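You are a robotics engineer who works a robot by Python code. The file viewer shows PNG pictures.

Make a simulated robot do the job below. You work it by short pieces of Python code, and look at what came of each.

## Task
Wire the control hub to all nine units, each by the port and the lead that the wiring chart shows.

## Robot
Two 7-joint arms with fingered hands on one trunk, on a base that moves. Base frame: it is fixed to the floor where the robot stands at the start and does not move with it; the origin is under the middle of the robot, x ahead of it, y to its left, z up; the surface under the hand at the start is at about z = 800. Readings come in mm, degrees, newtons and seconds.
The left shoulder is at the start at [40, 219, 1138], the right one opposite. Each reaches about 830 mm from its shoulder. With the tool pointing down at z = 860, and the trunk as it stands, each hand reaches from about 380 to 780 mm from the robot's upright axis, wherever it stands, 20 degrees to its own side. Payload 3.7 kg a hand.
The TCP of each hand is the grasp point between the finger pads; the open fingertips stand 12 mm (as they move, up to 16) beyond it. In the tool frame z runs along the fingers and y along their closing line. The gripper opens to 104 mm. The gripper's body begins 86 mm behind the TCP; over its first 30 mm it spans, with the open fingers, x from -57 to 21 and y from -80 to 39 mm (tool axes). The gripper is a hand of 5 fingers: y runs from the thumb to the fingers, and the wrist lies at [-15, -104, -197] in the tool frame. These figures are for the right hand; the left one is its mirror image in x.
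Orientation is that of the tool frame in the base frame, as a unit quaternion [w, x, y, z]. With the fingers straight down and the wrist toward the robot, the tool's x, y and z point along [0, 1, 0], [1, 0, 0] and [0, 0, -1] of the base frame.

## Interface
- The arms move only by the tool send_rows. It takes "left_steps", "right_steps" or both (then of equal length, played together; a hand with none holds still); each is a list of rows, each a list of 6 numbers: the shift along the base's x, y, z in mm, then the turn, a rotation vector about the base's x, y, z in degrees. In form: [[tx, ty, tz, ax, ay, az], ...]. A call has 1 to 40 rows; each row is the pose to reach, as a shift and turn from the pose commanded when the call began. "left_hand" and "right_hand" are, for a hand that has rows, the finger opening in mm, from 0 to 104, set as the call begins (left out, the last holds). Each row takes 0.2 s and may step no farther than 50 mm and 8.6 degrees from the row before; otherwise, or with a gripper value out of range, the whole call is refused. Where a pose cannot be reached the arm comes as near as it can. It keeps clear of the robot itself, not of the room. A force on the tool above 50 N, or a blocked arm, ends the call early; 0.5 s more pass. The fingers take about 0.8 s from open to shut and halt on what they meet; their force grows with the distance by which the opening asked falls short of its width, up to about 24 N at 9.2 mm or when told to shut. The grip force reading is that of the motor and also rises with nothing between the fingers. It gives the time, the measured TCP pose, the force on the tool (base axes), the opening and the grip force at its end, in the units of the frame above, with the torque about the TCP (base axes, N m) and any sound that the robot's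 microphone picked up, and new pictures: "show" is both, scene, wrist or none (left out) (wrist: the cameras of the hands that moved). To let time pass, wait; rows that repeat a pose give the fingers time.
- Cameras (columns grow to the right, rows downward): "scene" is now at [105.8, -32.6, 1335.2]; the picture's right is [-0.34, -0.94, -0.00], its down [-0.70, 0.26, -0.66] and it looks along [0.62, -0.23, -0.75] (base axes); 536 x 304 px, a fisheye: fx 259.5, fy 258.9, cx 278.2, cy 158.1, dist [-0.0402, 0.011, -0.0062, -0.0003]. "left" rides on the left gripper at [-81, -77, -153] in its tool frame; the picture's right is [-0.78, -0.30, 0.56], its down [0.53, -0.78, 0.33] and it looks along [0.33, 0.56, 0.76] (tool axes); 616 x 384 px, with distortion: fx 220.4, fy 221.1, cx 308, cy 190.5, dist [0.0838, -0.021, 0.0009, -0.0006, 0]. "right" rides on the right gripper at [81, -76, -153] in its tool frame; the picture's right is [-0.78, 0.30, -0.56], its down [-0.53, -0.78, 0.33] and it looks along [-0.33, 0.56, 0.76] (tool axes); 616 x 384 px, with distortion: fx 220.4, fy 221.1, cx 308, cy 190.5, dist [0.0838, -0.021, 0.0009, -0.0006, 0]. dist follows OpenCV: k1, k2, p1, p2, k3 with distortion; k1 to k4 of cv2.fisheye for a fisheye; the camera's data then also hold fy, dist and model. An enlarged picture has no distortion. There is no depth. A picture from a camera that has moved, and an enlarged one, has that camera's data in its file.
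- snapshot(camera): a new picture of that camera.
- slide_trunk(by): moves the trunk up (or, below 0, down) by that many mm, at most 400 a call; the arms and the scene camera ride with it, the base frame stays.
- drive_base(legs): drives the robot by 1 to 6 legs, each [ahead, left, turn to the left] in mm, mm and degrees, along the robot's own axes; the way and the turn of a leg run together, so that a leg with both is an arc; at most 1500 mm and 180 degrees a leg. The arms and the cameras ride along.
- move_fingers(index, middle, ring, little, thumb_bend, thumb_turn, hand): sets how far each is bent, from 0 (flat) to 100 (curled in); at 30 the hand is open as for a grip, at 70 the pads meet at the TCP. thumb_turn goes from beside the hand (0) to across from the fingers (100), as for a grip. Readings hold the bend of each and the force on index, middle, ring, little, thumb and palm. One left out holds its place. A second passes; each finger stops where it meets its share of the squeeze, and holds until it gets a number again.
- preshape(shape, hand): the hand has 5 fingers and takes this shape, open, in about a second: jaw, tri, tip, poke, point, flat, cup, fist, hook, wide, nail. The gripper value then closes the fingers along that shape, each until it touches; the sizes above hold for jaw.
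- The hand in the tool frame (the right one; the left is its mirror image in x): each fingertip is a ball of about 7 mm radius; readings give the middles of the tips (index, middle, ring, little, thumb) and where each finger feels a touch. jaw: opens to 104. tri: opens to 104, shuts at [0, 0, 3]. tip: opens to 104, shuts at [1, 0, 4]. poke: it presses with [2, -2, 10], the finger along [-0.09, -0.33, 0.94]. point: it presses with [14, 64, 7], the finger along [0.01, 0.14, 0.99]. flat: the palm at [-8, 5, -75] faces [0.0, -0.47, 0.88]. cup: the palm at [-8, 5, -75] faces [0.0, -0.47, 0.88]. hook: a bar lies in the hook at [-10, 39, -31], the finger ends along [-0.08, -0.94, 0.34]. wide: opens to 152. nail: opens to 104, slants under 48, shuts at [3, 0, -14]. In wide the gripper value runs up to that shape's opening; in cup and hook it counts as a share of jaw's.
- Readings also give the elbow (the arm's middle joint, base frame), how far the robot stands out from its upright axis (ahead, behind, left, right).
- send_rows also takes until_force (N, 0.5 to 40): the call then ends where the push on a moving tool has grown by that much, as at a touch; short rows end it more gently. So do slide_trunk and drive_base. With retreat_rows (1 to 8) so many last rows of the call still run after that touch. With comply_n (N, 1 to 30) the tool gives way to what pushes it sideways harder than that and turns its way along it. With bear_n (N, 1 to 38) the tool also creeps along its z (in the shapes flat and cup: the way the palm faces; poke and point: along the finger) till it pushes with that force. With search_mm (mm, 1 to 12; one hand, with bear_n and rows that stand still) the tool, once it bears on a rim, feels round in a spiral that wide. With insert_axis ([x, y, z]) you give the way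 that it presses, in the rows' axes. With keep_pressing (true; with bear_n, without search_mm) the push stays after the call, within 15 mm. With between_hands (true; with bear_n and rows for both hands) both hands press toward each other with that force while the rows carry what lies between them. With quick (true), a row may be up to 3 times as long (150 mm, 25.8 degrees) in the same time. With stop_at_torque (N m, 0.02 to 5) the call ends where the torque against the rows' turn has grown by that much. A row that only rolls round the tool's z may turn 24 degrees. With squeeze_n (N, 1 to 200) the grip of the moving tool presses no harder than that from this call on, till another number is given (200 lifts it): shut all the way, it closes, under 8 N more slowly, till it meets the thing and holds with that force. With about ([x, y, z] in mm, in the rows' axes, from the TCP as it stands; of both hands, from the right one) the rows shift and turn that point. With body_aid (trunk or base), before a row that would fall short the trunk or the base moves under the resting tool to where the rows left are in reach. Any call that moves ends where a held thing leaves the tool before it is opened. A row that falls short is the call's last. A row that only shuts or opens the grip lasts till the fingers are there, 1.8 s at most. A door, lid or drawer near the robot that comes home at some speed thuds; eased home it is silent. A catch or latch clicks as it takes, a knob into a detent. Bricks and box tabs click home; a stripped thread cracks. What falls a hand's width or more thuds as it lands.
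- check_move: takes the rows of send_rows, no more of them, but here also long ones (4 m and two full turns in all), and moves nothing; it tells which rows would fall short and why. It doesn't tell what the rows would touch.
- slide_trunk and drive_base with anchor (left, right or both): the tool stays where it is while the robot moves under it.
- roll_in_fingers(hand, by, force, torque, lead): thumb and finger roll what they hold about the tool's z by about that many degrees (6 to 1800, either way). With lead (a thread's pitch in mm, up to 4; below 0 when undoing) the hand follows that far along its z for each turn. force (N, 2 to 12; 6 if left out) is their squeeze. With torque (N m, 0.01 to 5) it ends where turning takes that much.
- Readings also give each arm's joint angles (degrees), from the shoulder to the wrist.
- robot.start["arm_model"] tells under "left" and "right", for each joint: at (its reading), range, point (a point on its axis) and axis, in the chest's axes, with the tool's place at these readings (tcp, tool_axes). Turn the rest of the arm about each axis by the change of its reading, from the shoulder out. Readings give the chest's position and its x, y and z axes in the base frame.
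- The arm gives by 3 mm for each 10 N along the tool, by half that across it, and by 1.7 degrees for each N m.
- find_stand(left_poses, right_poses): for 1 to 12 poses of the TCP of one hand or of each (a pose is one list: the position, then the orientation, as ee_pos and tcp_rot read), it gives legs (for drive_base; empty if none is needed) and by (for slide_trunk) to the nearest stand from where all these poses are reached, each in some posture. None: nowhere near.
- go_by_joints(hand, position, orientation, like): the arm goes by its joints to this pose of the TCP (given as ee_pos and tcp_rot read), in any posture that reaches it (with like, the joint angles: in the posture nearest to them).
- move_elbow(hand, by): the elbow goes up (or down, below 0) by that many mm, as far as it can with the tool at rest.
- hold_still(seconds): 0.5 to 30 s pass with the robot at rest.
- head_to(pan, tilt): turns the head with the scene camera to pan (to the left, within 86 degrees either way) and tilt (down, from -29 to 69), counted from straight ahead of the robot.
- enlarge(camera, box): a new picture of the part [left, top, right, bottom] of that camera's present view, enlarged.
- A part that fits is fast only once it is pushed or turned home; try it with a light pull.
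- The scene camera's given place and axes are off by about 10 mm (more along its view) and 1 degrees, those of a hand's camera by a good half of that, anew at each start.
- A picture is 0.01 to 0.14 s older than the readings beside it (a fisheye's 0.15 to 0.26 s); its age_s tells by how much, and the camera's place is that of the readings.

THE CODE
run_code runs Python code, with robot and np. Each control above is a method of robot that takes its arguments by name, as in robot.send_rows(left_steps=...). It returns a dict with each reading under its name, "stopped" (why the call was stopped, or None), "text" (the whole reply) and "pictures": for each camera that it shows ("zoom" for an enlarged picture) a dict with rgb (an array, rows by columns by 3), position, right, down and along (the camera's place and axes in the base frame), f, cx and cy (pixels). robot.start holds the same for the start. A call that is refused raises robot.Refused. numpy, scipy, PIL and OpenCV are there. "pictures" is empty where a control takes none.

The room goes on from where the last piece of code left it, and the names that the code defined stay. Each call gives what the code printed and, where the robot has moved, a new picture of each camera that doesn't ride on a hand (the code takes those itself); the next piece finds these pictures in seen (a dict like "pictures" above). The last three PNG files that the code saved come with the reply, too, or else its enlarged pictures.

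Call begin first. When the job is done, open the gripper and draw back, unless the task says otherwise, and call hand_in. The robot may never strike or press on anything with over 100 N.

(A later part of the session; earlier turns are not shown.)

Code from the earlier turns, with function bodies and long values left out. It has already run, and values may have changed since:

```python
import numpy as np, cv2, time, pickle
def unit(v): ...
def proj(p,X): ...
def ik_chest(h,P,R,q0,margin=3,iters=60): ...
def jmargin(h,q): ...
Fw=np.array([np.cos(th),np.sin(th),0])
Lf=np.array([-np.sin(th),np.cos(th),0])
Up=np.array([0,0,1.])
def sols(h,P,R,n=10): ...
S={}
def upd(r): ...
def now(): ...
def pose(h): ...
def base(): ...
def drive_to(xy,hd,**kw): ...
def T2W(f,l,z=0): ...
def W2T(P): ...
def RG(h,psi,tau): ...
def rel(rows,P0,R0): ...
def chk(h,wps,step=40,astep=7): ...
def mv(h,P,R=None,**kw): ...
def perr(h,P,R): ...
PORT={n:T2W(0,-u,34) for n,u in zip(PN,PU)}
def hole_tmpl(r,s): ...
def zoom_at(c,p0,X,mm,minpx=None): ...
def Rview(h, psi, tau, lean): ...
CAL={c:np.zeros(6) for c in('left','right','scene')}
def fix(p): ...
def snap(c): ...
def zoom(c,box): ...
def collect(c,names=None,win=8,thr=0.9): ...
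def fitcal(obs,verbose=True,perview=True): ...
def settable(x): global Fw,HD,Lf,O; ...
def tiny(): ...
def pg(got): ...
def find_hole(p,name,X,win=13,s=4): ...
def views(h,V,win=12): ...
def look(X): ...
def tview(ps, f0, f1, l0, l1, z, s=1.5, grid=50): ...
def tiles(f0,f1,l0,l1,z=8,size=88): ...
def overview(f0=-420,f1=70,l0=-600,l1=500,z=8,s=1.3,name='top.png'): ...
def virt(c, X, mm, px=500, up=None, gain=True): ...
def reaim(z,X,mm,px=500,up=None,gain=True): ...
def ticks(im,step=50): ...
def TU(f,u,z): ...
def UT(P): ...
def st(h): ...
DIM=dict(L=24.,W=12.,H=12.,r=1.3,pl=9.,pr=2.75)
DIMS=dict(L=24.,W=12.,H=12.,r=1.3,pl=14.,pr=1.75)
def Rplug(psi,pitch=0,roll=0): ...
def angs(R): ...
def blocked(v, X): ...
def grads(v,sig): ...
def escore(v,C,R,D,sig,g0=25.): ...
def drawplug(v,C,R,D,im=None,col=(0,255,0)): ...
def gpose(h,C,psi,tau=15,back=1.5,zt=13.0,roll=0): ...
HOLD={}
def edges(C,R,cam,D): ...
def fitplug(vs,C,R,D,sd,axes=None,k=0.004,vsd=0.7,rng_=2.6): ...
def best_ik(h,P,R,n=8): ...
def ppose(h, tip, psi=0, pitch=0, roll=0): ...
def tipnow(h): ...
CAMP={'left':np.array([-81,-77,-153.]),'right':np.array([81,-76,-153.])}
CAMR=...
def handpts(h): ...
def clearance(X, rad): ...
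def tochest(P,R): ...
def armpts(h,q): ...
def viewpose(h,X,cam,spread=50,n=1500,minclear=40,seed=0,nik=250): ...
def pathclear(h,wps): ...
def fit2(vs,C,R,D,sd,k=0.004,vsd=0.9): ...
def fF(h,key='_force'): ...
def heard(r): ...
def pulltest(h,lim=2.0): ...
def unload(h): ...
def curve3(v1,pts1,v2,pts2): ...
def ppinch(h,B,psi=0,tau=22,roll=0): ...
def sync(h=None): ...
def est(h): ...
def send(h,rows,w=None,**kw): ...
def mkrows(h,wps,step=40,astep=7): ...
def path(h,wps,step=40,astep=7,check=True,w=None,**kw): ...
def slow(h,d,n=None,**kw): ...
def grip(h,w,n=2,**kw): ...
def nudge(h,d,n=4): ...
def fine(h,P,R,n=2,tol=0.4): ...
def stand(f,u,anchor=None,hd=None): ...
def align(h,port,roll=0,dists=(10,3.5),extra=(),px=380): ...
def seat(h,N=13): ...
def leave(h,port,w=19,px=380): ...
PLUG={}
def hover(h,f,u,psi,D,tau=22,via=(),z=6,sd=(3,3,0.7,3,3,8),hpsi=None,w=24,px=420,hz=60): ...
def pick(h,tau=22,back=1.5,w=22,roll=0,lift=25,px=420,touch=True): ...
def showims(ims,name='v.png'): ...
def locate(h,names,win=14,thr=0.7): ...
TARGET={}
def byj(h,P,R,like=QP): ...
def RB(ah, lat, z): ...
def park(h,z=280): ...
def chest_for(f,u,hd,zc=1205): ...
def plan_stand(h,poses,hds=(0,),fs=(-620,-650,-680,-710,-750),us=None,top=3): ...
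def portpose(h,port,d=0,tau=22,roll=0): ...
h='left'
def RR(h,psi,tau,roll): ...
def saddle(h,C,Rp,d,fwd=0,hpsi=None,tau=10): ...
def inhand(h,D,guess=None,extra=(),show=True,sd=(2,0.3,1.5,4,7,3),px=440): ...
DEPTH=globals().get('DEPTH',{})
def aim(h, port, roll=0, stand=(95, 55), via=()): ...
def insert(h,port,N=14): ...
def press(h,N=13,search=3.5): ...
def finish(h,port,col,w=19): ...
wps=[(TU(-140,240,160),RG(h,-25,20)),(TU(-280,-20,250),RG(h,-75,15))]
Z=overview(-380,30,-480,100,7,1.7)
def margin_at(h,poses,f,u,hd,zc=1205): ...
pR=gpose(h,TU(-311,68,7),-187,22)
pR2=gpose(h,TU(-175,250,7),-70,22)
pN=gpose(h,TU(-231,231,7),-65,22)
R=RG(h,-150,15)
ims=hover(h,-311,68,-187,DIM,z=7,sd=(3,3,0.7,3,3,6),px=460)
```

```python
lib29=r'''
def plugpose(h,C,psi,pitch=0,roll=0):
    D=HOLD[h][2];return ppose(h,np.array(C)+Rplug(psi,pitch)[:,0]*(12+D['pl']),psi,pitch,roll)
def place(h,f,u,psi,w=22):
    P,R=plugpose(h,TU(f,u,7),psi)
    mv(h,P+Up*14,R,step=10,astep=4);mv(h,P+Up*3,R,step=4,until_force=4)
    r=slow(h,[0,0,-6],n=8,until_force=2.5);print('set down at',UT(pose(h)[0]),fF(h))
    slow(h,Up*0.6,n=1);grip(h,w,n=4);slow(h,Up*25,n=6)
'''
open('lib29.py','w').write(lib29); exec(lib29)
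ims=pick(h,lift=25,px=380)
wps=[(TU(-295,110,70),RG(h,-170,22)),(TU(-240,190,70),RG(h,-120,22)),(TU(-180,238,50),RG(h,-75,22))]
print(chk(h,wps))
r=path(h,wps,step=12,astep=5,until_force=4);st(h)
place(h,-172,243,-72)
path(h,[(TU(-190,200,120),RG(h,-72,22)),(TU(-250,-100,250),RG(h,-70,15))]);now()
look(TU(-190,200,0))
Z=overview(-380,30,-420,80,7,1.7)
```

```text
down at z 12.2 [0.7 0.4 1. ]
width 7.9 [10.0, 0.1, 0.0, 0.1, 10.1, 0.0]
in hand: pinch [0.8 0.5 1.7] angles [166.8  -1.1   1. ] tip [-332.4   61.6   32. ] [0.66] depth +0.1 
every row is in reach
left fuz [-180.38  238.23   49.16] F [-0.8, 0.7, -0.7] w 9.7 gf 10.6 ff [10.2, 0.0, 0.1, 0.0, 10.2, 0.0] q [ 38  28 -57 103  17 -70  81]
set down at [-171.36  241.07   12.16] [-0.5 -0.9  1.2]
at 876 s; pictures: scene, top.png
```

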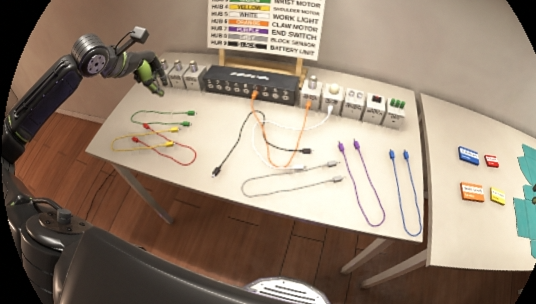

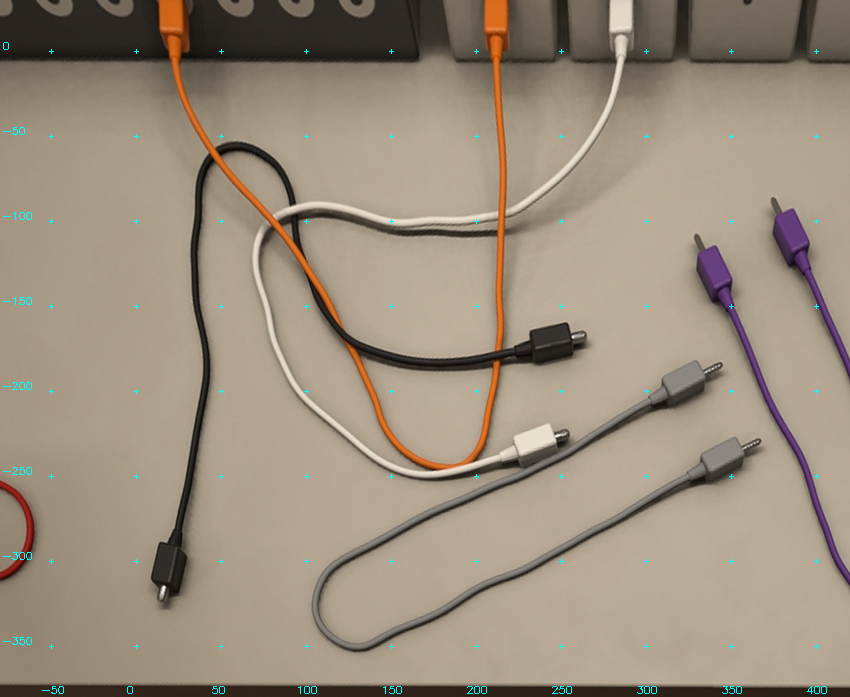

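```python
ims=hover(h,-231,234,-73,DIM,z=7,sd=(3,3,0.7,3,3,6),px=380)
C,Rp,D=PLUG[h]
saddle(h,C,Rp,Fw*16-Lf*6,fwd=0)
T=UT(C)
ims+=hover(h,T[0]+15,T[1]+6,angs(Rp)[0]+5,DIM,z=7,sd=(3,3,0.7,3,3,7),px=380)
showims(ims)
```

```text
plug at [-232.44  234.48    6.25] [-70.3    1.03  -2.2 ] [0.56] clear (56, 426)
left fuz [-236.85  209.26   73.46] F [-0.2, 1.0, 0.0] w 24.7 gf 0.0 ff [0.0, 0.1, 0.1, 0.0, 0.1, 0.0] q [ 32  36 -54 119  15 -78  85]
saddle at [-0.83  0.75  1.26] True [1.0, 0.0, 0.0, 0.1, 0.0, 0.1]
None [-218.19  241.     22.76] [-0.6 -0.4  3.3]
plug at [-226.26  243.29    5.11] [-74.82   0.73   3.6 ] [0.44] clear (34, 416)
left fuz [-227.89  216.63   73.76] F [0.6, -0.1, 0.9] w 24.2 gf 0.1 ff [0.0, 0.0, 0.1, 0.1, 0.1, 0.0] q [ 31  30 -52 117   9 -85  89]
at 889 s; pictures: scene, v.png
```

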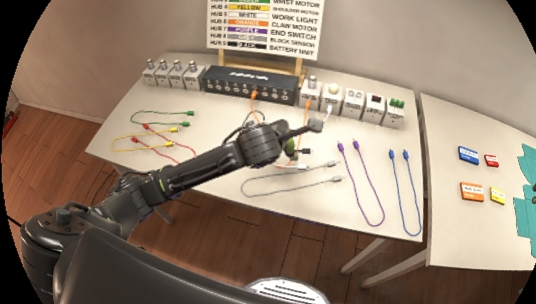

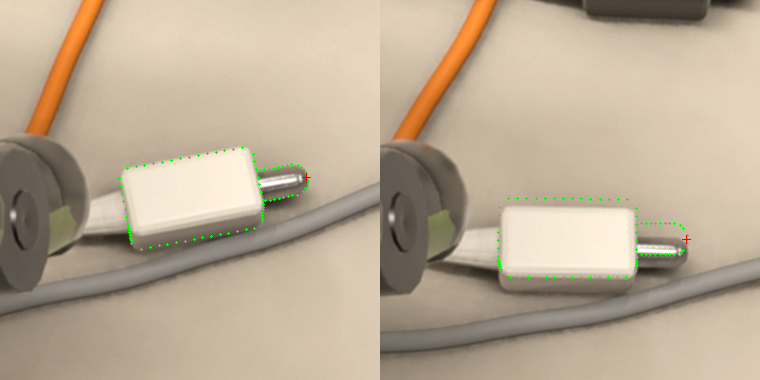

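```python
lib30=r'''
def refit(h,f,u,psi,D,z=6.3,sd=(2,2,0.6,3,3,5),px=380):
    C=TU(f,u,z);v=virt(h,C,34,px);C,Rp,sc=fitplug([v],C,Rplug(psi),D,sd,axes=Rplug(psi));im=drawplug(v,C,Rp,D)
    C=C+est(h)[0]-pose(h)[0];PLUG[h]=(C,Rp,D);print('plug at',UT(C),angs(Rp),sc);return [im]
def cagepick(h,d,tau=22,back=1.5,lift=25,px=380):
    C,Rp,D=PLUG[h];B=C-Rp[:,0]*back;B[2]=C[2]+11.7
    P,R=ppinch(h,B,angs(Rp)[0],tau)
    mv(h,P+Up*22,R,w=4,step=15);mv(h,P+Up*4,R,step=5)
    r=slow(h,[0,0,-7],n=10,until_force=2.5);print('saddle at',UT(pose(h)[0])-UT(P),r['stopped'] is not None)
    n=int(np.ceil(np.linalg.norm(d)/3))
    r=send(h,[np.r_[np.array(d)*(i+1)/n,0,0,0] for i in range(n)],bear_n=2,insert_axis=[0,0,-1])
    for w in (9,13,17):
        r=send(h,[[0]*6]*4,w,bear_n=2,insert_axis=[0,0,-1]);print(w,UT(pose(h)[0]),S[h+'_width'],fF(h))
    z=UT(pose(h)[0])[2]
    if z>14: r=send(h,[[0]*6]*6,bear_n=2,insert_axis=[0,0,-1]);z=UT(pose(h)[0])[2]
    ims=[virt(h,C+d,30,px)['rgb']]
    if z>14.3: print('not down');return ims
    slow(h,Up*0.5,n=1);P,R=est(h);g=(R.T@(C+d-P),R.T@Rp)
    r=grip(h,0,n=5,squeeze_n=24);print('width',S[h+'_width'],S[h+'_finger forces'])
    r=slow(h,Up*lift,n=5,until_force=5);now()
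    return ims+inhand(h,D,g,show=False,px=px,sd=(2.5,0.3,1.5,4,7,6))
'''
open('lib30.py','w').write(lib30); exec(lib30)
ims=refit(h,-228.5,243,-77,DIM)
ims+=cagepick(h,Fw*20+Lf*2)
showims(ims)
```

```text
plug at [-227.95  243.74    4.9 ] [-76.8    1.8    2.09] [0.57]
saddle at [ 0.74 -0.26  2.22] True
9 [-222.3   240.1    21.06] 10.8 [-0.1 -0.2  0.8]
13 [-222.21  239.99   20.76] 13.4 [-0.5  0.3  0.7]
17 [-220.72  239.74   19.26] 17.3 [0.4 0.8 1.8]
not down
at 900 s; pictures: scene, v.png
```

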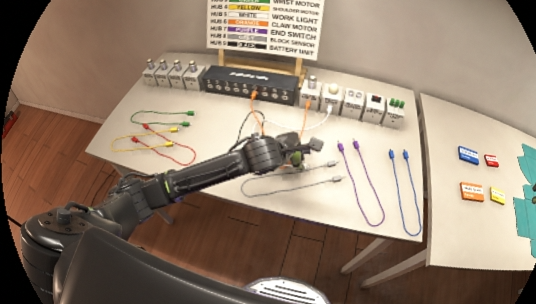

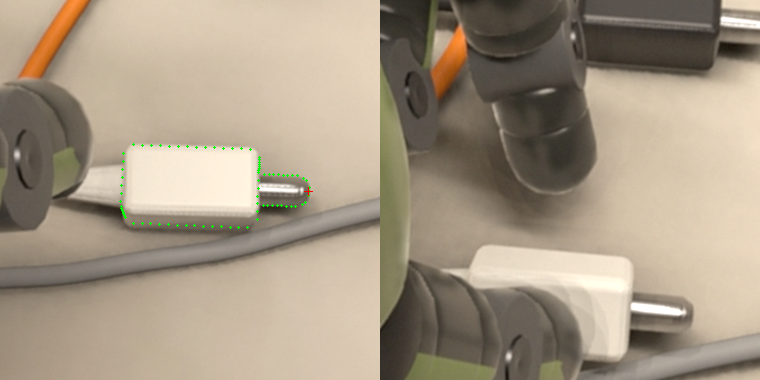

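```python
slow(h,Up*25,n=5);R=RG(h,-77,22);mv(h,TU(-230,222,70),R,w=24,step=15);now()
ims=refit(h,-228,243,-77,DIM,sd=(2.5,2.5,0.6,3,3,6))
C,Rp,D=PLUG[h];psi=angs(Rp)[0];n_=Rp[:,1]*[1,1,0]
P,R=gpose(h,C,psi,22,1.5,18.5)
mv(h,P+Up*15,R,step=12);r=mv(h,P,R,step=3,until_force=3);st(h)
r=slow(h,n_*24,n=10,until_force=3.5);print(r['stopped']);st(h)
ims.append(virt(h,C+n_*18,34,380)['rgb']);showims(ims)
```

```text
plug at [-224.75  247.93    7.19] [-81.32  -0.9   -3.83] [0.59]
left fuz [-226.46  244.82   18.36] F [0.3, 0.0, 0.1] w 22.7 gf 0.1 ff [0.0, 0.1, 0.0, 0.0, 0.1, 0.0] q [ 31  31 -57 107  14 -65  78]
None
left fuz [-202.19  241.26   18.36] F [-0.4, 0.1, -0.7] w 22.8 gf 0.0 ff [0.0, 0.1, 0.1, 0.1, 0.1, 0.0] q [ 33  30 -56 103  17 -63  76]
at 908 s; pictures: scene, v.png
```

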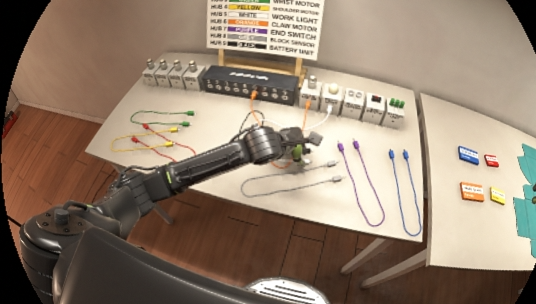

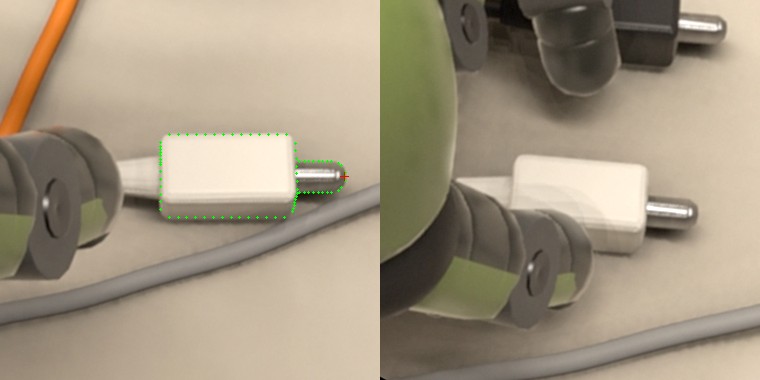

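```python
T=UT(C+n_*17+Rp[:,0]*2)
ims=refit(h,T[0],T[1],-84,DIM,sd=(2.5,2,0.6,3,3,6))
C,Rp,D=PLUG[h];P,R=est(h);ft=np.array(S[h+'_fingertips']);mid=P+R@(ft[0]+ft[4])/2;e=Rp.T@(mid-C);print(e)
grip(h,17,n=3)
slow(h,Rp[:,0]*(-2-e[0])-n_*1.5,n=2)
r=slow(h,[0,0,-9],n=12,until_force=2.5);print(UT(pose(h)[0]),r['stopped'] is not None)
P,R=est(h);g=(R.T@(C-P),R.T@Rp)
if UT(P)[2]<14.3:
    r=grip(h,0,n=5,squeeze_n=24);print('width',S[h+'_width'],S[h+'_finger forces'])
    r=slow(h,Up*25,n=5,until_force=5);now()
    ims+=inhand(h,D,g,show=False,px=380,sd=(2.5,0.3,1.5,4,7,6))
showims(ims)
```

```text
plug at [-208.22  247.48    6.01] [-80.2    0.37  -0.9 ] [0.62]
[-3.85  5.85  9.56]
[-201.45  241.59   13.06] True
width 10.6 [9.2, 0.1, 0.0, 0.0, 9.3, 0.0]
in hand: pinch [-5.3  2.3 -0. ] angles [-79.8   2.1  -1.4] tip [-199.3  269.3   36.1] [0.59] depth -1.2
at 917 s; pictures: scene, v.png
```

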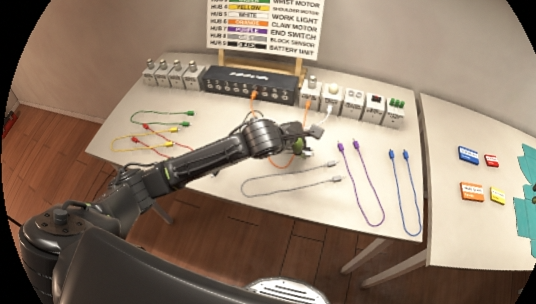

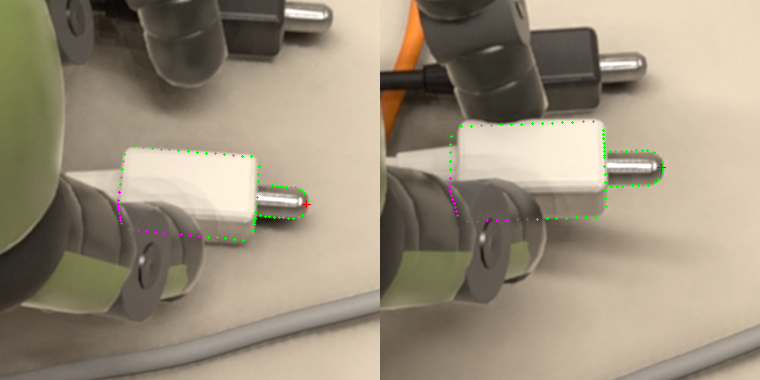

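```python
lib31=r'''
def recenter(h):
    c,r,D=HOLD[h];ft=np.array(S[h+'_fingertips']);mid=(ft[0]+ft[4])/2;cam=CAMP[h]+CAMR[h]@CAL[h][:3];d=unit(c-cam)
    t=((mid-c)@r[:,1])/(d@r[:,1]);c=c+d*t;HOLD[h]=(c,r,D);DEPTH[h]=[np.linalg.norm(c-cam)];print('moved along view',round(t,1),'pinch',r.T@(mid-c))
'''
open('lib31.py','w').write(lib31); exec(lib31)
recenter(h)
wps=[(TU(-250,200,70),RG(h,-90,22)),(TU(-270,80,110),RG(h,-80,22)),(TU(-200,-30,110),RG(h,-40,22)),(TU(-140,-20,70),RG(h,-15,22))]
print(chk(h,wps))
r=path(h,wps,step=15,astep=5,until_force=4);st(h)
stand(-682,350,anchor='left');st(h)
look(TU(-130,60,0))
ims=inhand(h,DIM,show=False,px=380,sd=(2,0.3,1.5,4,7,6))
Z=overview(-380,30,-420,120,7,1.4);showims(ims)
```

```text
moved along view 5.3 pinch [-5.01  0.    4.71]
every row is in reach
left fuz [-140.4   -18.95   69.86] F [-0.3, -0.1, -0.9] w 11.5 gf 10.4 ff [8.6, 0.0, 0.0, 0.0, 8.7, 0.1] q [ 37  38 -44  96  10 -94 114]
base [-680.05  351.56] 0.3
left fuz [-140.97  -20.61   69.56] F [0.1, 0.5, -0.4] w 11.5 gf 10.5 ff [8.7, 0.0, 0.0, 0.0, 8.7, 0.0] q [ 32  46 -39  99  13 -90 113]
in hand: pinch [-5.  -0.2  3.6] angles [-15.1   1.5  -5.1] tip [-113.9  -13.2   64.2] [0.64] depth +0.1
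at 937 s; pictures: scene, top.png, v.png
```

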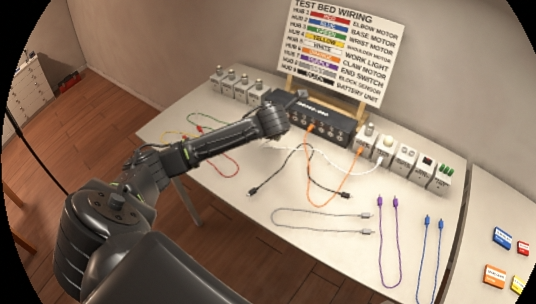

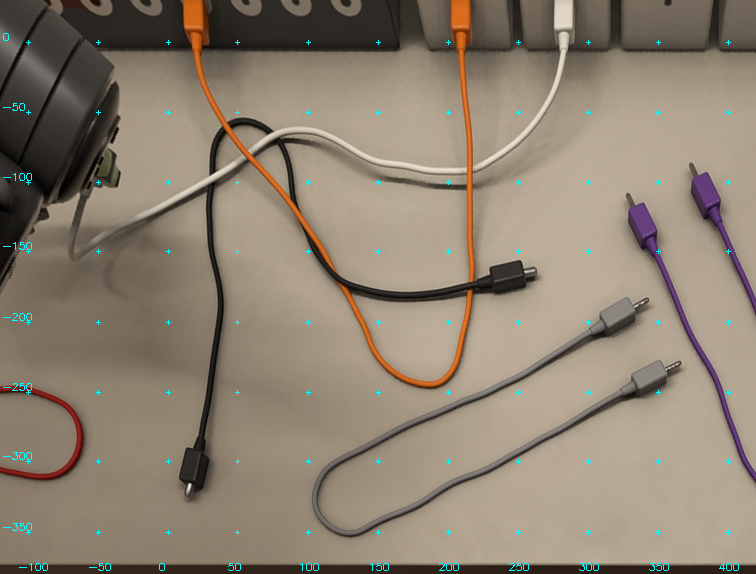

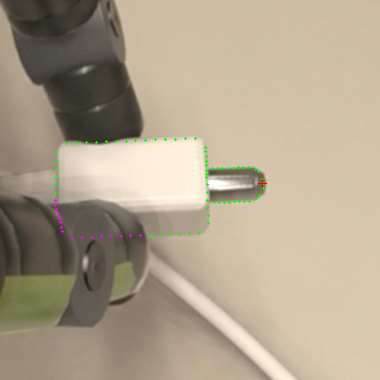

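```python
ims=aim(h,'h5',roll=-10)
ims+=align(h,'h5',roll=-10,dists=(12,3.5),px=360);st(h)
v=virt('scene',PORT['h5']-Fw*20,45,360);showims(ims+[v['rgb']])
```

```text
holes {'h2': [-1.8, -0.6], 'h3': [-1.8, -0.8], 'h4': [-1.8, -0.9], 'h5': [-1.9, -1.1], 'h7': [-1.9, -1.6], 'h8': [-1.9, -1.9]}
holes {'h2': [1.2, 1.9], 'h3': [1.2, 1.8], 'h4': [1.3, 1.6], 'h5': [1.4, 1.5], 'h7': [1.6, 1.4], 'h8': [1.6, 0.6]}
shift [-0.25  0.18]
left fuz [-52.71  -0.56  45.46] F [0.9, -0.6, 1.3] w 11.5 gf 10.8 ff [8.7, 0.0, 0.0, 0.1, 8.7, 0.0] q [ 47  27 -37  66  12 -88 115]
in hand: pinch [-5.4 -0.5  3.9] angles [  1.1   0.6 -14.9] tip [-24.6  -0.9  39.3] [0.63] depth -1.2 
in hand: pinch [-5.6 -0.7  4.7] angles [ -0.6  -0.4 -15.4] tip [-14.4   1.4  35.3] [0.6] depth -0.7 
in hand: pinch [-5.8 -0.3  4.5] angles [  0.2   1.  -16. ] tip [-5.1  0.7 36.7] [0.62] depth +0.2 
tip minus port [-3.33  0.14  0.45]
left fuz [-33.65   0.2   43.26] F [-0.4, -0.3, 0.9] w 11.5 gf 10.6 ff [8.7, 0.0, 0.0, 0.0, 8.7, 0.1] q [ 50  24 -38  58  12 -84 113]
at 946 s; pictures: scene, v.png
```

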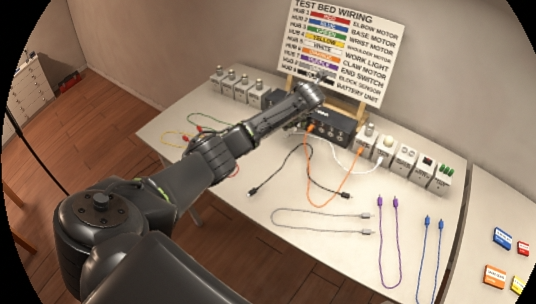

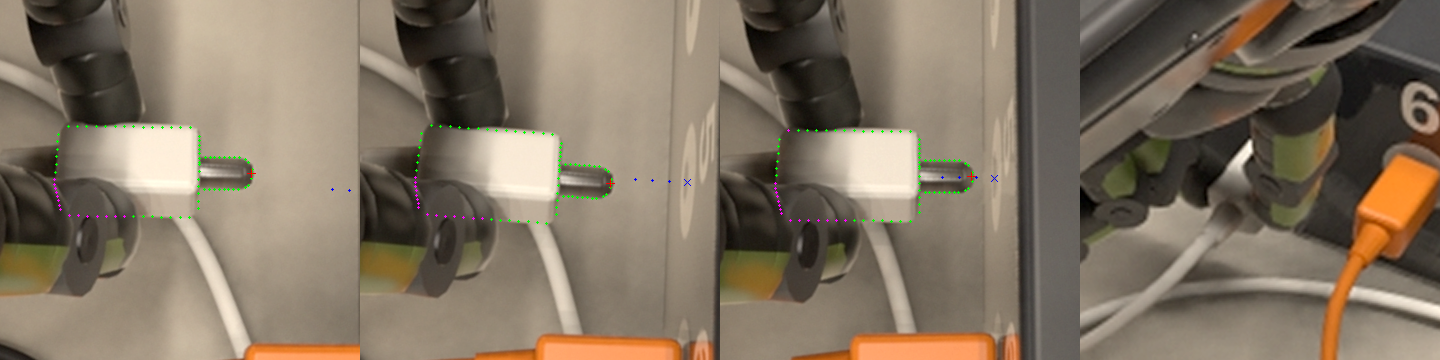

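```python
ims=finish(h,'h5','white');showims(ims)
```

```text
press:  [] went [10.39 -2.04  0.05] of 12.3 F [-4.7  2.9  0.7] t 17.7 grip 20.2
unload [-0.1  2.   1. ]
press:  [] went [ 2.24 -0.71 -1.11] of 4.2 F [-3.5  2.4  3.6] t 17.2 grip 20.0
unload [0.6 1.9 1.4]
press: it sank and bears again, or is held from two  ['heard: snap'] went [ 6.65 -1.44 -0.07] of 4.2 F [-5.5  2.6  1.2] t 15.9 grip 21.1
home: None [-14.78  -0.03  42.66] [-11.5   1.7   1.8] []
pull [ 2.6  2.  -0.9] at [-18.18   0.1   42.66] []
rest [-1.1 -0.1  0.2] [-17.46   1.33  42.56] []
seated? [-0.72  0.58 -0.11] [  0.82   0.82 -20.89] [0.41] []
DONE 4
at 1022 s; pictures: scene, v.png
```

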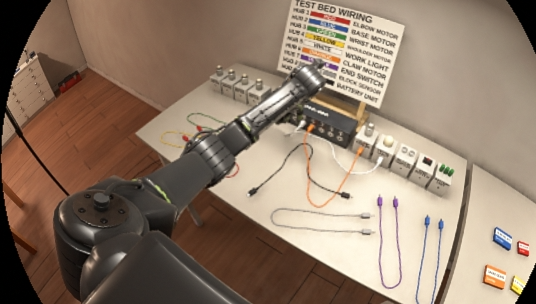

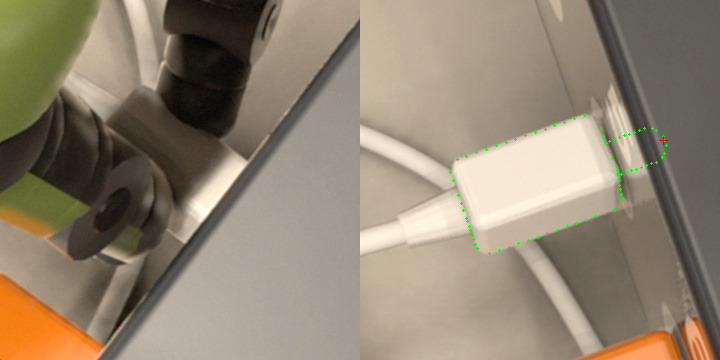

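```python
lib32=r'''
def push(h,N=15,rad=0.7,n=14):
    P0=UT(est(h)[0])
    rows=[np.r_[rad*min(1,i/2)*(np.cos(i*1.1)*Lf+np.sin(i*1.1)*Up),0,0,0] for i in range(n-1)]+[np.zeros(6)]
    r=send(h,rows,bear_n=N,insert_axis=Fw.tolist())
    print('push',N,r['stopped'],heard(r),'went',UT(pose(h)[0])-P0,'F',fF(h))
    return bool(heard(r)) and 'snap' in heard(r)[0]
def depth_in(h):
    c,r_,D=HOLD[h];P,R=pose(h);return (P+R@(c+r_[:,0]*(12+D['pl']))-PORT[TARGET[h]])@Fw
def insert(h,port,N=15):
    pl=HOLD[h][2]['pl']
    r=send(h,[[0]*6]*9,bear_n=4,insert_axis=Fw.tolist());d=depth_in(h);print('first touch, depth',round(d,1),fF(h),heard(r))
    if heard(r): return True
    if d<3.5:
        sn,short=press(h,N=N,search=3.5)
        if sn: return True
        print('unload',unload(h));d=depth_in(h);print('depth',round(d,1))
        if d<2.5: print('not in the hole');return False
    for k in range(4):
        if push(h,N+(2 if k>1 else 0)): return True
        print('unload',unload(h),'depth',round(depth_in(h),1))
    return False
'''
open('lib32.py','w').write(lib32); exec(lib32)
wps=[(TU(-130,-30,170),RG(h,-20,20)),(TU(-270,-120,250),RG(h,-70,15))];path(h,wps);now();st(h)
look(TU(-170,150,0))
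Z=overview(-380,30,-420,120,7,1.7)
```

```text
left fuz [-270.38 -120.84  250.96] F [-0.7, -0.5, 0.9] w 18.9 gf 0.1 ff [0.0, 0.0, 0.1, 0.0, 0.1, 0.1] q [-12  68  37 112  71 -80  32]
at 1027 s; pictures: scene, top.png
```

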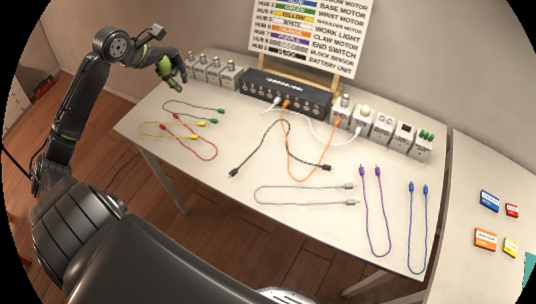

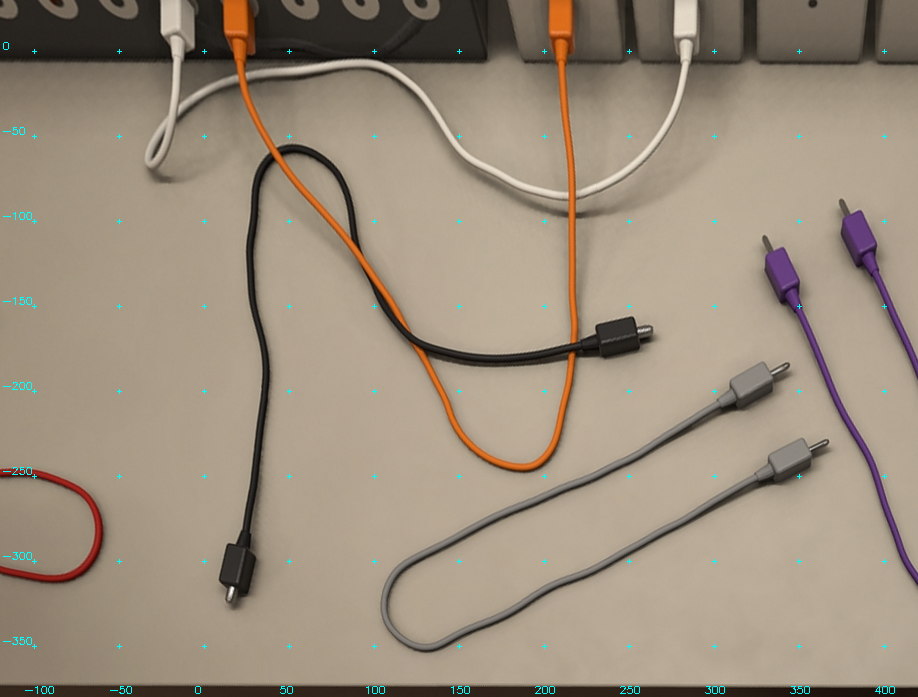

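```python
stand(-700,300)
byj(h,TU(-230,150,220),RG(h,-80,15),like=[45,45,-57,110,30,-70,70]);st(h)
ims=hover(h,-167,243,-80,DIM,z=6.5,sd=(3,3,0.7,3,3,6),px=380)
ims+=pick(h,lift=25,px=380)
wps=[(TU(-210,180,80),RG(h,-110,22)),(TU(-270,100,70),RG(h,-160,22)),(TU(-310,66,40),RG(h,-186,22))]
print(chk(h,wps))
r=path(h,wps,step=12,astep=5,until_force=4);st(h)
place(h,-308,66,-186)
path(h,[(TU(-290,66,130),RG(h,-180,22)),(TU(-270,-80,250),RG(h,-90,15))]);now()
Z=overview(-380,30,-420,120,7,1.4);showims(ims)
```

```text
base [-702.89  299.63] 0.2
left fuz [-230.28  149.85  219.26] F [0.2, 0.1, 0.5] w 18.9 gf 0.1 ff [0.0, 0.1, 0.0, 0.0, 0.0, 0.1] q [ 58  47 -52 125  46 -90  77]
plug at [-167.64  243.59    6.11] [-76.64  -0.02  -3.78] [0.65] clear (56, 441)
left fuz [-172.37  219.36   74.86] F [0.7, -0.7, -0.9] w 23.7 gf 0.2 ff [0.0, 0.1, 0.1, 0.0, 0.0, 0.1] q [ 46  35 -61 104  27 -66  78]
down at z 12.6 [-0.1 -0.2  0.2]
width 9.3 [9.6, 0.1, 0.0, 0.0, 9.9, 0.0]
in hand: pinch [ 1.  -0.4  5.2] angles [-73.1   1.8  -6.5] tip [-161.8  262.    29.5] [0.73] depth +0.2 
every row is in reach
left fuz [-310.64   66.34   39.66] F [-0.7, 0.6, 0.7] w 10.1 gf 10.7 ff [9.6, 0.0, 0.0, 0.0, 9.7, 0.1] q [ 52  47 -65  78 109 -87 -66]
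set down at [-306.36   69.04   12.06] [-0.2  1.1  0.6]
at 1066 s; pictures: scene, top.png, v.png
```

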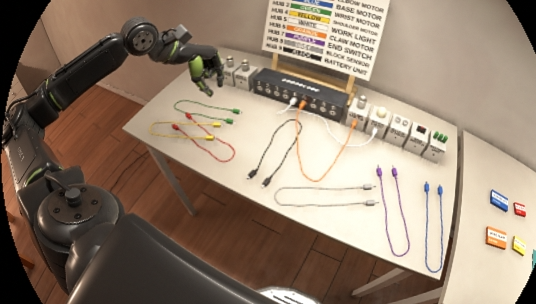

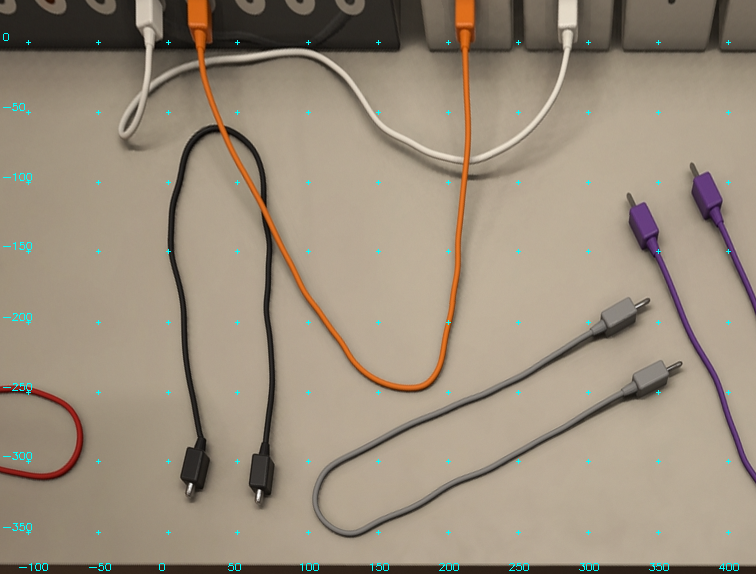

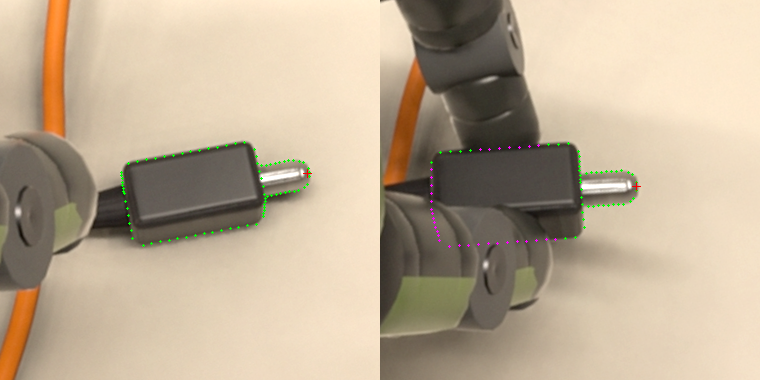

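```python
park('left');h='right'
pk=gpose(h,TU(-108,383,7),22,22);pk2=gpose(h,TU(-128,337,7),22,22)
out=plan_stand(h,[pk,pk2,portpose(h,'end'),portpose(h,'end',95)],hds=(0,),fs=(-630,-660,-690),top=2)
stand(out[0][2],out[0][3]);st(h);print(S['chest position'])
look(TU(-120,380,0))
ims=hover(h,-108,383,22,DIMS,z=6.5,sd=(3,3,0.7,3,3,6),px=560)
showims(ims)
```

```text
27 -630 -57 0 [[26, 59, -44, 94, 19, -66, 114], [24, 58, -46, 102, 15, -74, 119], [47, 41, -44, 63, 15, -77, 114], [31, 55, -41, 90, 18, -84, 123]]
24 -630 -7 0 [[27, 54, -46, 98, 15, -74, 117], [26, 52, -48, 105, 11, -81, 121], [46, 37, -46, 68, 12, -83, 118], [32, 51, -43, 94, 15, -91, 127]]
base [-628.76  -58.84] 0.7
right fuz [-276.17  418.45  289.46] F [0.5, 0.2, -1.2] w 18.1 gf 0.1 ff [0.1, 0.0, 0.1, 0.0, 0.0, 0.0] q [ 52 118 -50 122  90 -51  44]
[201.1, -29.5, 1206.4]
plug at [-109.11  384.98    5.95] [25.01  1.75 -1.73] [0.6] clear (56, 725)
right fuz [-128.26  390.8    75.36] F [0.0, 0.1, -0.1] w 22.1 gf 0.1 ff [0.0, 0.1, 0.0, 0.0, 0.0, 0.1] q [ 37  71 -55 104  28 -70 119]
at 1076 s; pictures: scene, v.png
```

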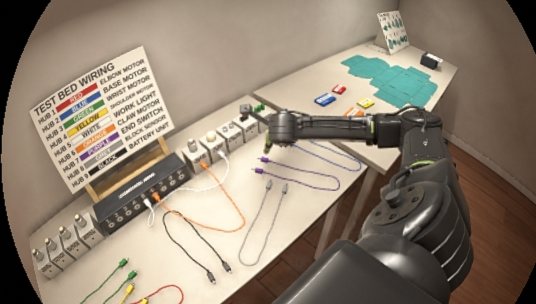

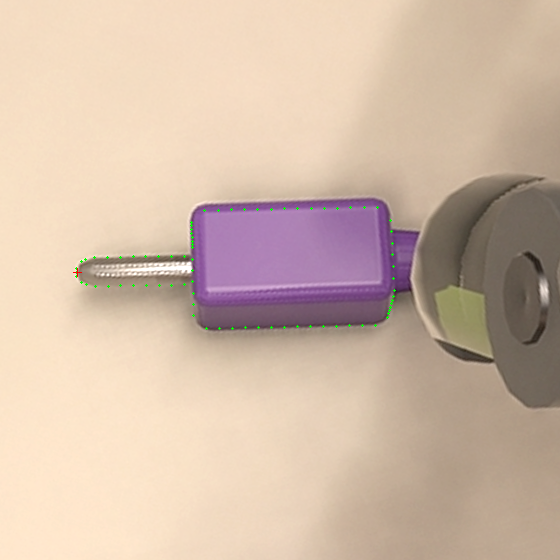

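```python
C,Rp,D=PLUG[h];v=virt(h,C,30,600);v['d']=np.linalg.norm(C-v['position'])
for W in (12,12.5,13):
    for r_ in (0.8,1.3):
        D2=dict(DIMS,W=W,H=W,r=r_);c,rr,sc=fitplug([v],C,Rplug(25),D2,[1,1,0.3,0.3,0.3,2]);print(W,r_,UT(c),angs(rr),sc)
```

```text
12 0.8 [-108.52  385.39    6.06] [25.18 -0.    0.25] [0.56]
12 1.3 [-108.66  385.12    5.88] [24.6  -0.01 -0.02] [0.56]
12.5 0.8 [-108.44  385.54    5.82] [25.38 -0.08  0.06] [0.61]
12.5 1.3 [-108.53  385.48    6.02] [25.34  0.03  0.11] [0.62]
13 0.8 [-108.58  385.23    5.82] [24.6  -0.02 -0.07] [0.52]
13 1.3 [-108.46  385.53    5.84] [25.35 -0.02 -0.09] [0.61]
at 1076 s; pictures: 1796_zoom.png
```

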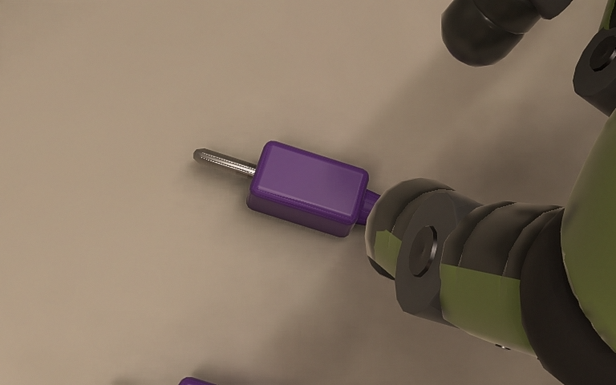

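```python
for D in (DIM,DIMS): D.update(W=12.8,H=12.8,r=1.5)
ims=refit(h,-108.5,385.4,25,DIMS,sd=(1,1,0.5,2,2,3),px=360)
ims+=pick(h,px=360)
ims+=aim(h,'end',stand=(85,50),via=[(TU(-125,425,50),RG(h,10,22))])
ims+=align(h,'end',dists=(11,3.5),px=360);st(h)
showims(ims)
```

```text
plug at [-109.03  385.35    6.16] [25.94  1.55 -0.08] [0.65]
down at z 12.3 [-0.3  0.8 -0.2]
width 6.3 [23.0, 0.1, 0.0, 0.0, 22.9, 0.1]
in hand: pinch [-0.8  1.7  2.4] angles [18.   2.6  3.4] tip [-83.9 375.6  32.7] [0.75] depth -0.5 
holes {'block': [-0.2, -1.5], 'end': [-0.2, -1.3], 'battery': [-0.2, -1.2]}
holes {'block': [0.4, -1.3], 'end': [0.4, -1.8], 'battery': [0.3, -2.4]}
shift [ 0.09 -1.58]
right fuz [-55.75 426.54  44.06] F [-0.4, 0.1, -0.2] w 6.2 gf 24.1 ff [23.5, 0.0, 0.0, 0.1, 23.7, 0.0] q [ 46  53 -56  76  25 -74 115]
in hand: pinch [-1.7  0.5  4.9] angles [ 7.6 -3.   6.6] tip [-27.  421.1  35.2] [0.74] depth +0.7 
in hand: pinch [-1.6  1.   3.8] angles [-1.4  0.8 -0. ] tip [-13.5 423.4  38.7] [0.57] depth -1.3 
in hand: pinch [-2.2  0.5  2.2] angles [ 2.2 -2.   3.4] tip [ -4.7 422.3  35.5] [0.62] depth +0.5 
tip minus port [-2.94 -1.75 -0.12]
right fuz [-34.29 426.16  41.66] F [0.0, -0.7, 0.3] w 6.5 gf 23.8 ff [23.8, 0.1, 0.0, 0.0, 23.7, 0.0] q [ 48  48 -55  70  22 -76 119]
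at 1096 s; pictures: scene, v.png
```

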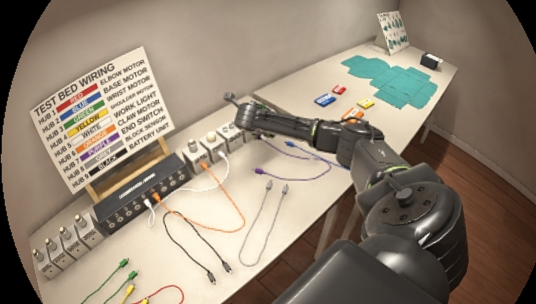

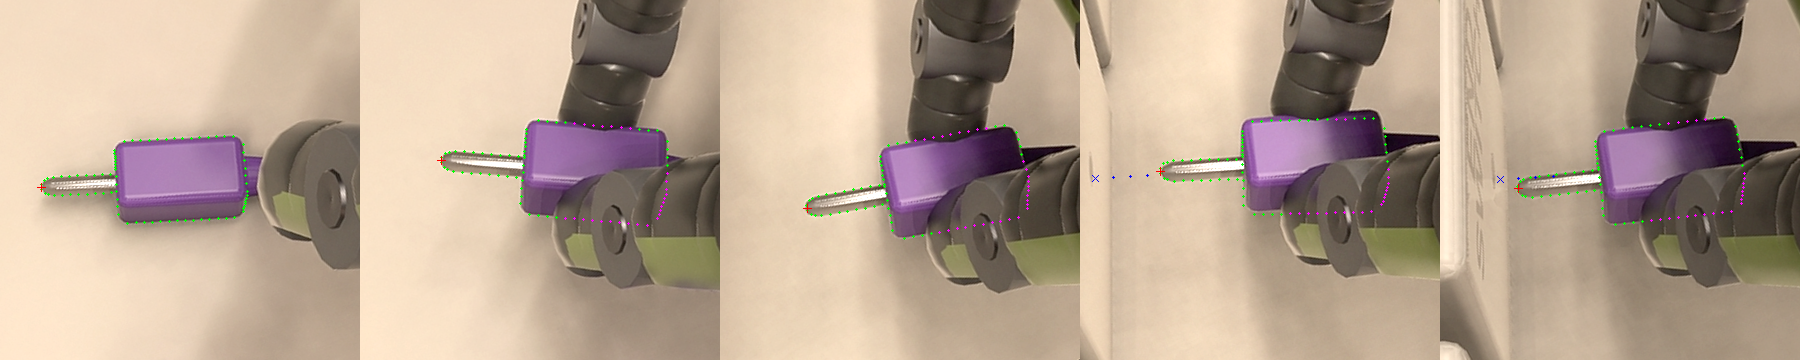

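```python
ims=finish(h,'end','purple');showims(ims)
```

```text
first touch, depth 5.5 [-2.7  1.6  0.2] []
push 15 None [] went [7.06 0.32 0.  ] F [-15.1  -0.6   0.9]
unload [-0.3  0.7 -0.6] depth 14.0
push 15 None [] went [ 5.21 -1.39  0.96] F [-15.1  -1.4   0.2]
unload [-3.1  1.   0.2] depth 16.3
push 17 None [] went [ 1.67  1.65 -0.7 ] F [-16.   -1.2   0.9]
unload [-3.5  1.5 -0.8] depth 16.1
push 17 None [] went [1.83 0.22 0.6 ] F [-16.6  -1.1   0.3]
unload [-4.2  1.2 -0.7] depth 17.1
NOT FINISHED
at 1125 s; pictures: scene, v.png
```

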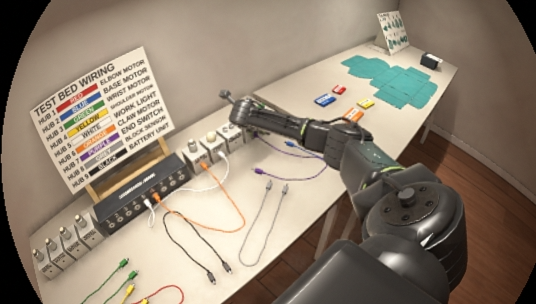

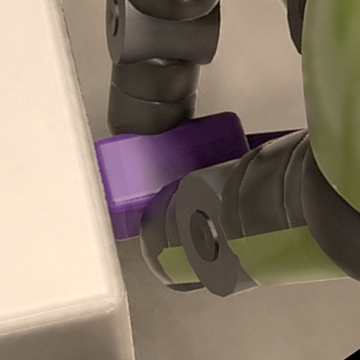

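```python
lib33=r'''
SOUNDS=globals().get('SOUNDS',[])
def upd(r):
    for k,v in r.items():
        if k not in('pictures','text'): S[k]=v
    for l in r.get('text','').split('\n'):
        if l.startswith('heard'): SOUNDS.append((S['time'],l));print('   >>',S['time'],l)
    return r
'''
open('lib33.py','w').write(lib33); exec(lib33)
print(S.get('heard'))
for i in range(7):
    r,F=nudge(h,-Fw*1.2,n=3);print(UT(pose(h)[0]),F,round(depth_in(h),1))
    if F[0]>4: break
ims=inhand(h,DIMS,show=False,px=460,sd=(2.5,0.4,1.5,4,7,6));showims(ims)
```

```text
snap
[-14.58 427.36  41.76] [-2.8  1.3 -1.2] 17.0
[-14.9  427.19  41.86] [-2.1  2.  -1. ] 16.7
[-15.25 425.61  41.96] [ 1.2  2.7 -2.4] 16.4
[-15.47 425.43  41.86] [ 3.7  2.5 -2.3] 16.2
[-15.57 425.44  41.86] [ 4.4  2.5 -2.5] 16.1
in hand: pinch [-1.3  0.4  2.7] angles [ 0.8 -1.6  1.2] tip [ 13.4 423.7  35.4] [0.32] depth -0.6
at 1129 s; pictures: scene, v.png
```

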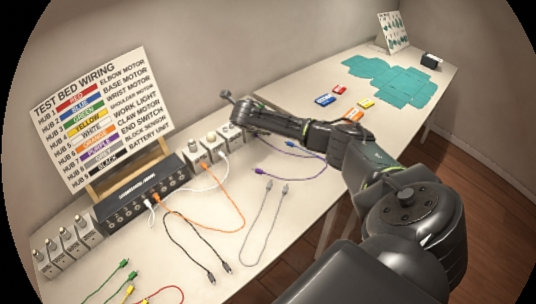

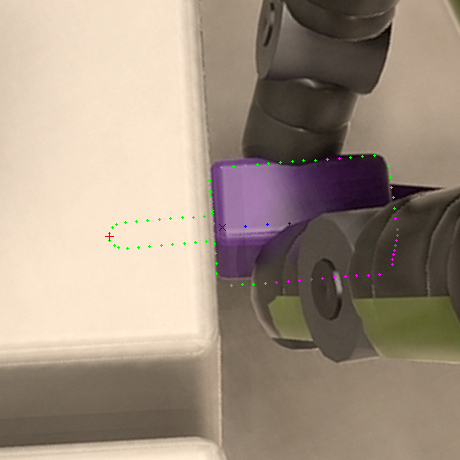

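```python
print(unload(h))
for i in range(10):
    r,F=nudge(h,-Fw*1.2,n=3);print(UT(pose(h)[0]),F,round(depth_in(h),1))
    if heard(r) or depth_in(h)<9 or F[0]>16: break
print(unload(h),depth_in(h))
for i in range(12):
    r,F=nudge(h,Fw*1.2,n=3);print(UT(pose(h)[0]),F,round(depth_in(h),1))
    if heard(r) or F[0]<-15: break
```

```text
[ 1.7  1.  -0.5]
[-14.69 427.27  41.96] [ 3.6  1.8 -0.4] 16.1
[-14.99 427.3   41.96] [ 5.4  1.4 -0.7] 15.9
[-15.57 426.45  40.76] [ 7.9  2.1 -1. ] 15.3
[-17.48 426.43  41.76] [ 7.8  1.8 -1.8] 13.4
[-17.94 425.88  42.16] [ 7.8  2.2 -1.3] 12.9
[-19.38 425.51  41.06] [ 8.4  2.2 -1.2] 11.5
[-23.57 427.93  40.96] [ 2.3  1.9 -0.5] 7.3
[0.5 0.4 0. ] 6.564242287088738
[-23.94 429.27  40.96] [-1.2  1.2  0.5] 6.9
[-23.87 428.96  41.16] [-3.7  1.4  0.2] 7.0
[-23.04 430.19  41.16] [-5.   1.5  0.7] 7.7
[-22.65 430.15  41.36] [-6.3  1.4  0.9] 8.1
[-20.43 430.24  41.26] [-6.8  1.   0.8] 10.4
[-20.33 430.23  41.26] [-8.1  0.3  1.1] 10.5
[-20.23 430.22  41.26] [-9.2  0.4  0.7] 10.6
[-19.1  430.51  42.26] [-11.6   0.1   0.6] 11.7
[-18.8  430.48  42.46] [-14.4  -0.5   1. ] 12.0
[-18.59 430.56  42.16] [-15.2  -0.5   1.9] 12.2
at 1149 s; pictures: scene
```

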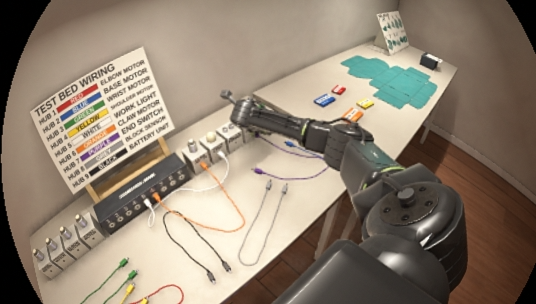

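```python
r,F=nudge(h,-Fw*4.5,n=3);print(F,UT(pose(h)[0]))
ims=inhand(h,DIMS,show=False,px=460,sd=(2.5,0.6,1.5,4,7,8));showims(ims)
print(S[h+'_fingertips'][0],S[h+'_fingertips'][4],UT(PORT['end']),angs(pose(h)[1]@np.diag([1,-1,-1])))
```

```text
[-10.3  -0.1   1.4] [-21.04 429.09  41.86]
in hand: pinch [-0.2 -0.4  3.4] angles [ 5.  -4.7 -2.6] tip [  5.8 425.2  34. ] [0.36] depth +0.8 
[0.9, 8.8, 3.8] [-0.5, -11.4, 1.5] [ -1.84 423.71  36.4 ] [ 1.66 21.33  0.27]
at 1150 s; pictures: scene, v.png
```

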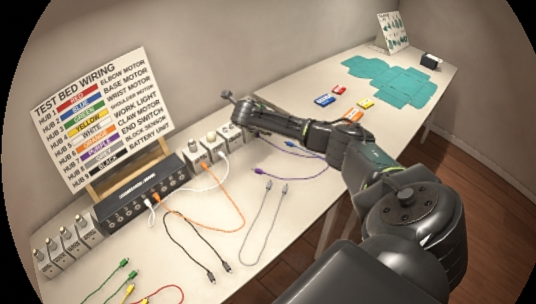

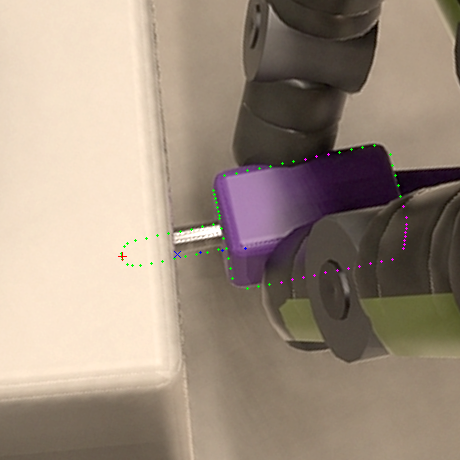

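```python
lib34=r'''
def unload(h,lat=False):
    r,F=nudge(h,np.zeros(3),n=3)
    for i in range(4):
        if abs(F[0])<1.3 and (not lat or np.abs(F[1:]).max()<1.5): break
        d=Fw*F[0]*0.5
        if lat: d=d+(-Lf*F[1]+Up*F[2])*0.3
        r,F=nudge(h,d,n=3)
    return F
'''
open('lib34.py','w').write(lib34); exec(lib34)
print(unload(h),UT(pose(h)[0]))
r,F=nudge(h,Lf*2.8-Up*1.0);print(F,UT(pose(h)[0]))
ims=inhand(h,DIMS,show=False,px=400,sd=(2.5,0.6,1.5,4,7,8))
for i in range(12):
    r,F=nudge(h,Fw*2,n=3);print(UT(pose(h)[0]),F,round(depth_in(h),1))
    if heard(r) or F[0]<-15: break
ims+=inhand(h,DIMS,show=False,px=400,sd=(2.5,0.6,1.5,4,7,8));showims(ims)
```

```text
[-1.2 -1.5  0.2] [-22.69 426.64  41.56]
[-0.9 -0.3  0.2] [-22.03 426.17  40.86]
in hand: pinch [-0.8  1.   3.2] angles [-2.7 -2.3 -1.4] tip [  7.1 426.4  33.7] [0.36] depth -0.7 
[-20.97 426.77  40.46] [-3.7 -0.1  0.2] 10.0
[-19.78 426.56  41.56] [-5.3  0.7  0.3] 11.2
[-19.55 426.84  41.46] [-7.   1.2  1. ] 11.5
[-18.89 427.48  41.96] [-8.2  0.3  1.1] 12.1
[-17.   427.29  40.46] [-11.1   0.4   1.7] 14.0
[-16.56 427.65  40.26] [-13.    0.2   2. ] 14.4
[-16.55 428.75  40.46] [-16.6  -0.4   2.4] 14.4
in hand: pinch [ 1.5 -0.2  2.3] angles [ 3.8 -5.1 -2.1] tip [  8.3 425.5  32.8] [0.35] depth +1.0
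at 1158 s; pictures: scene, v.png
```

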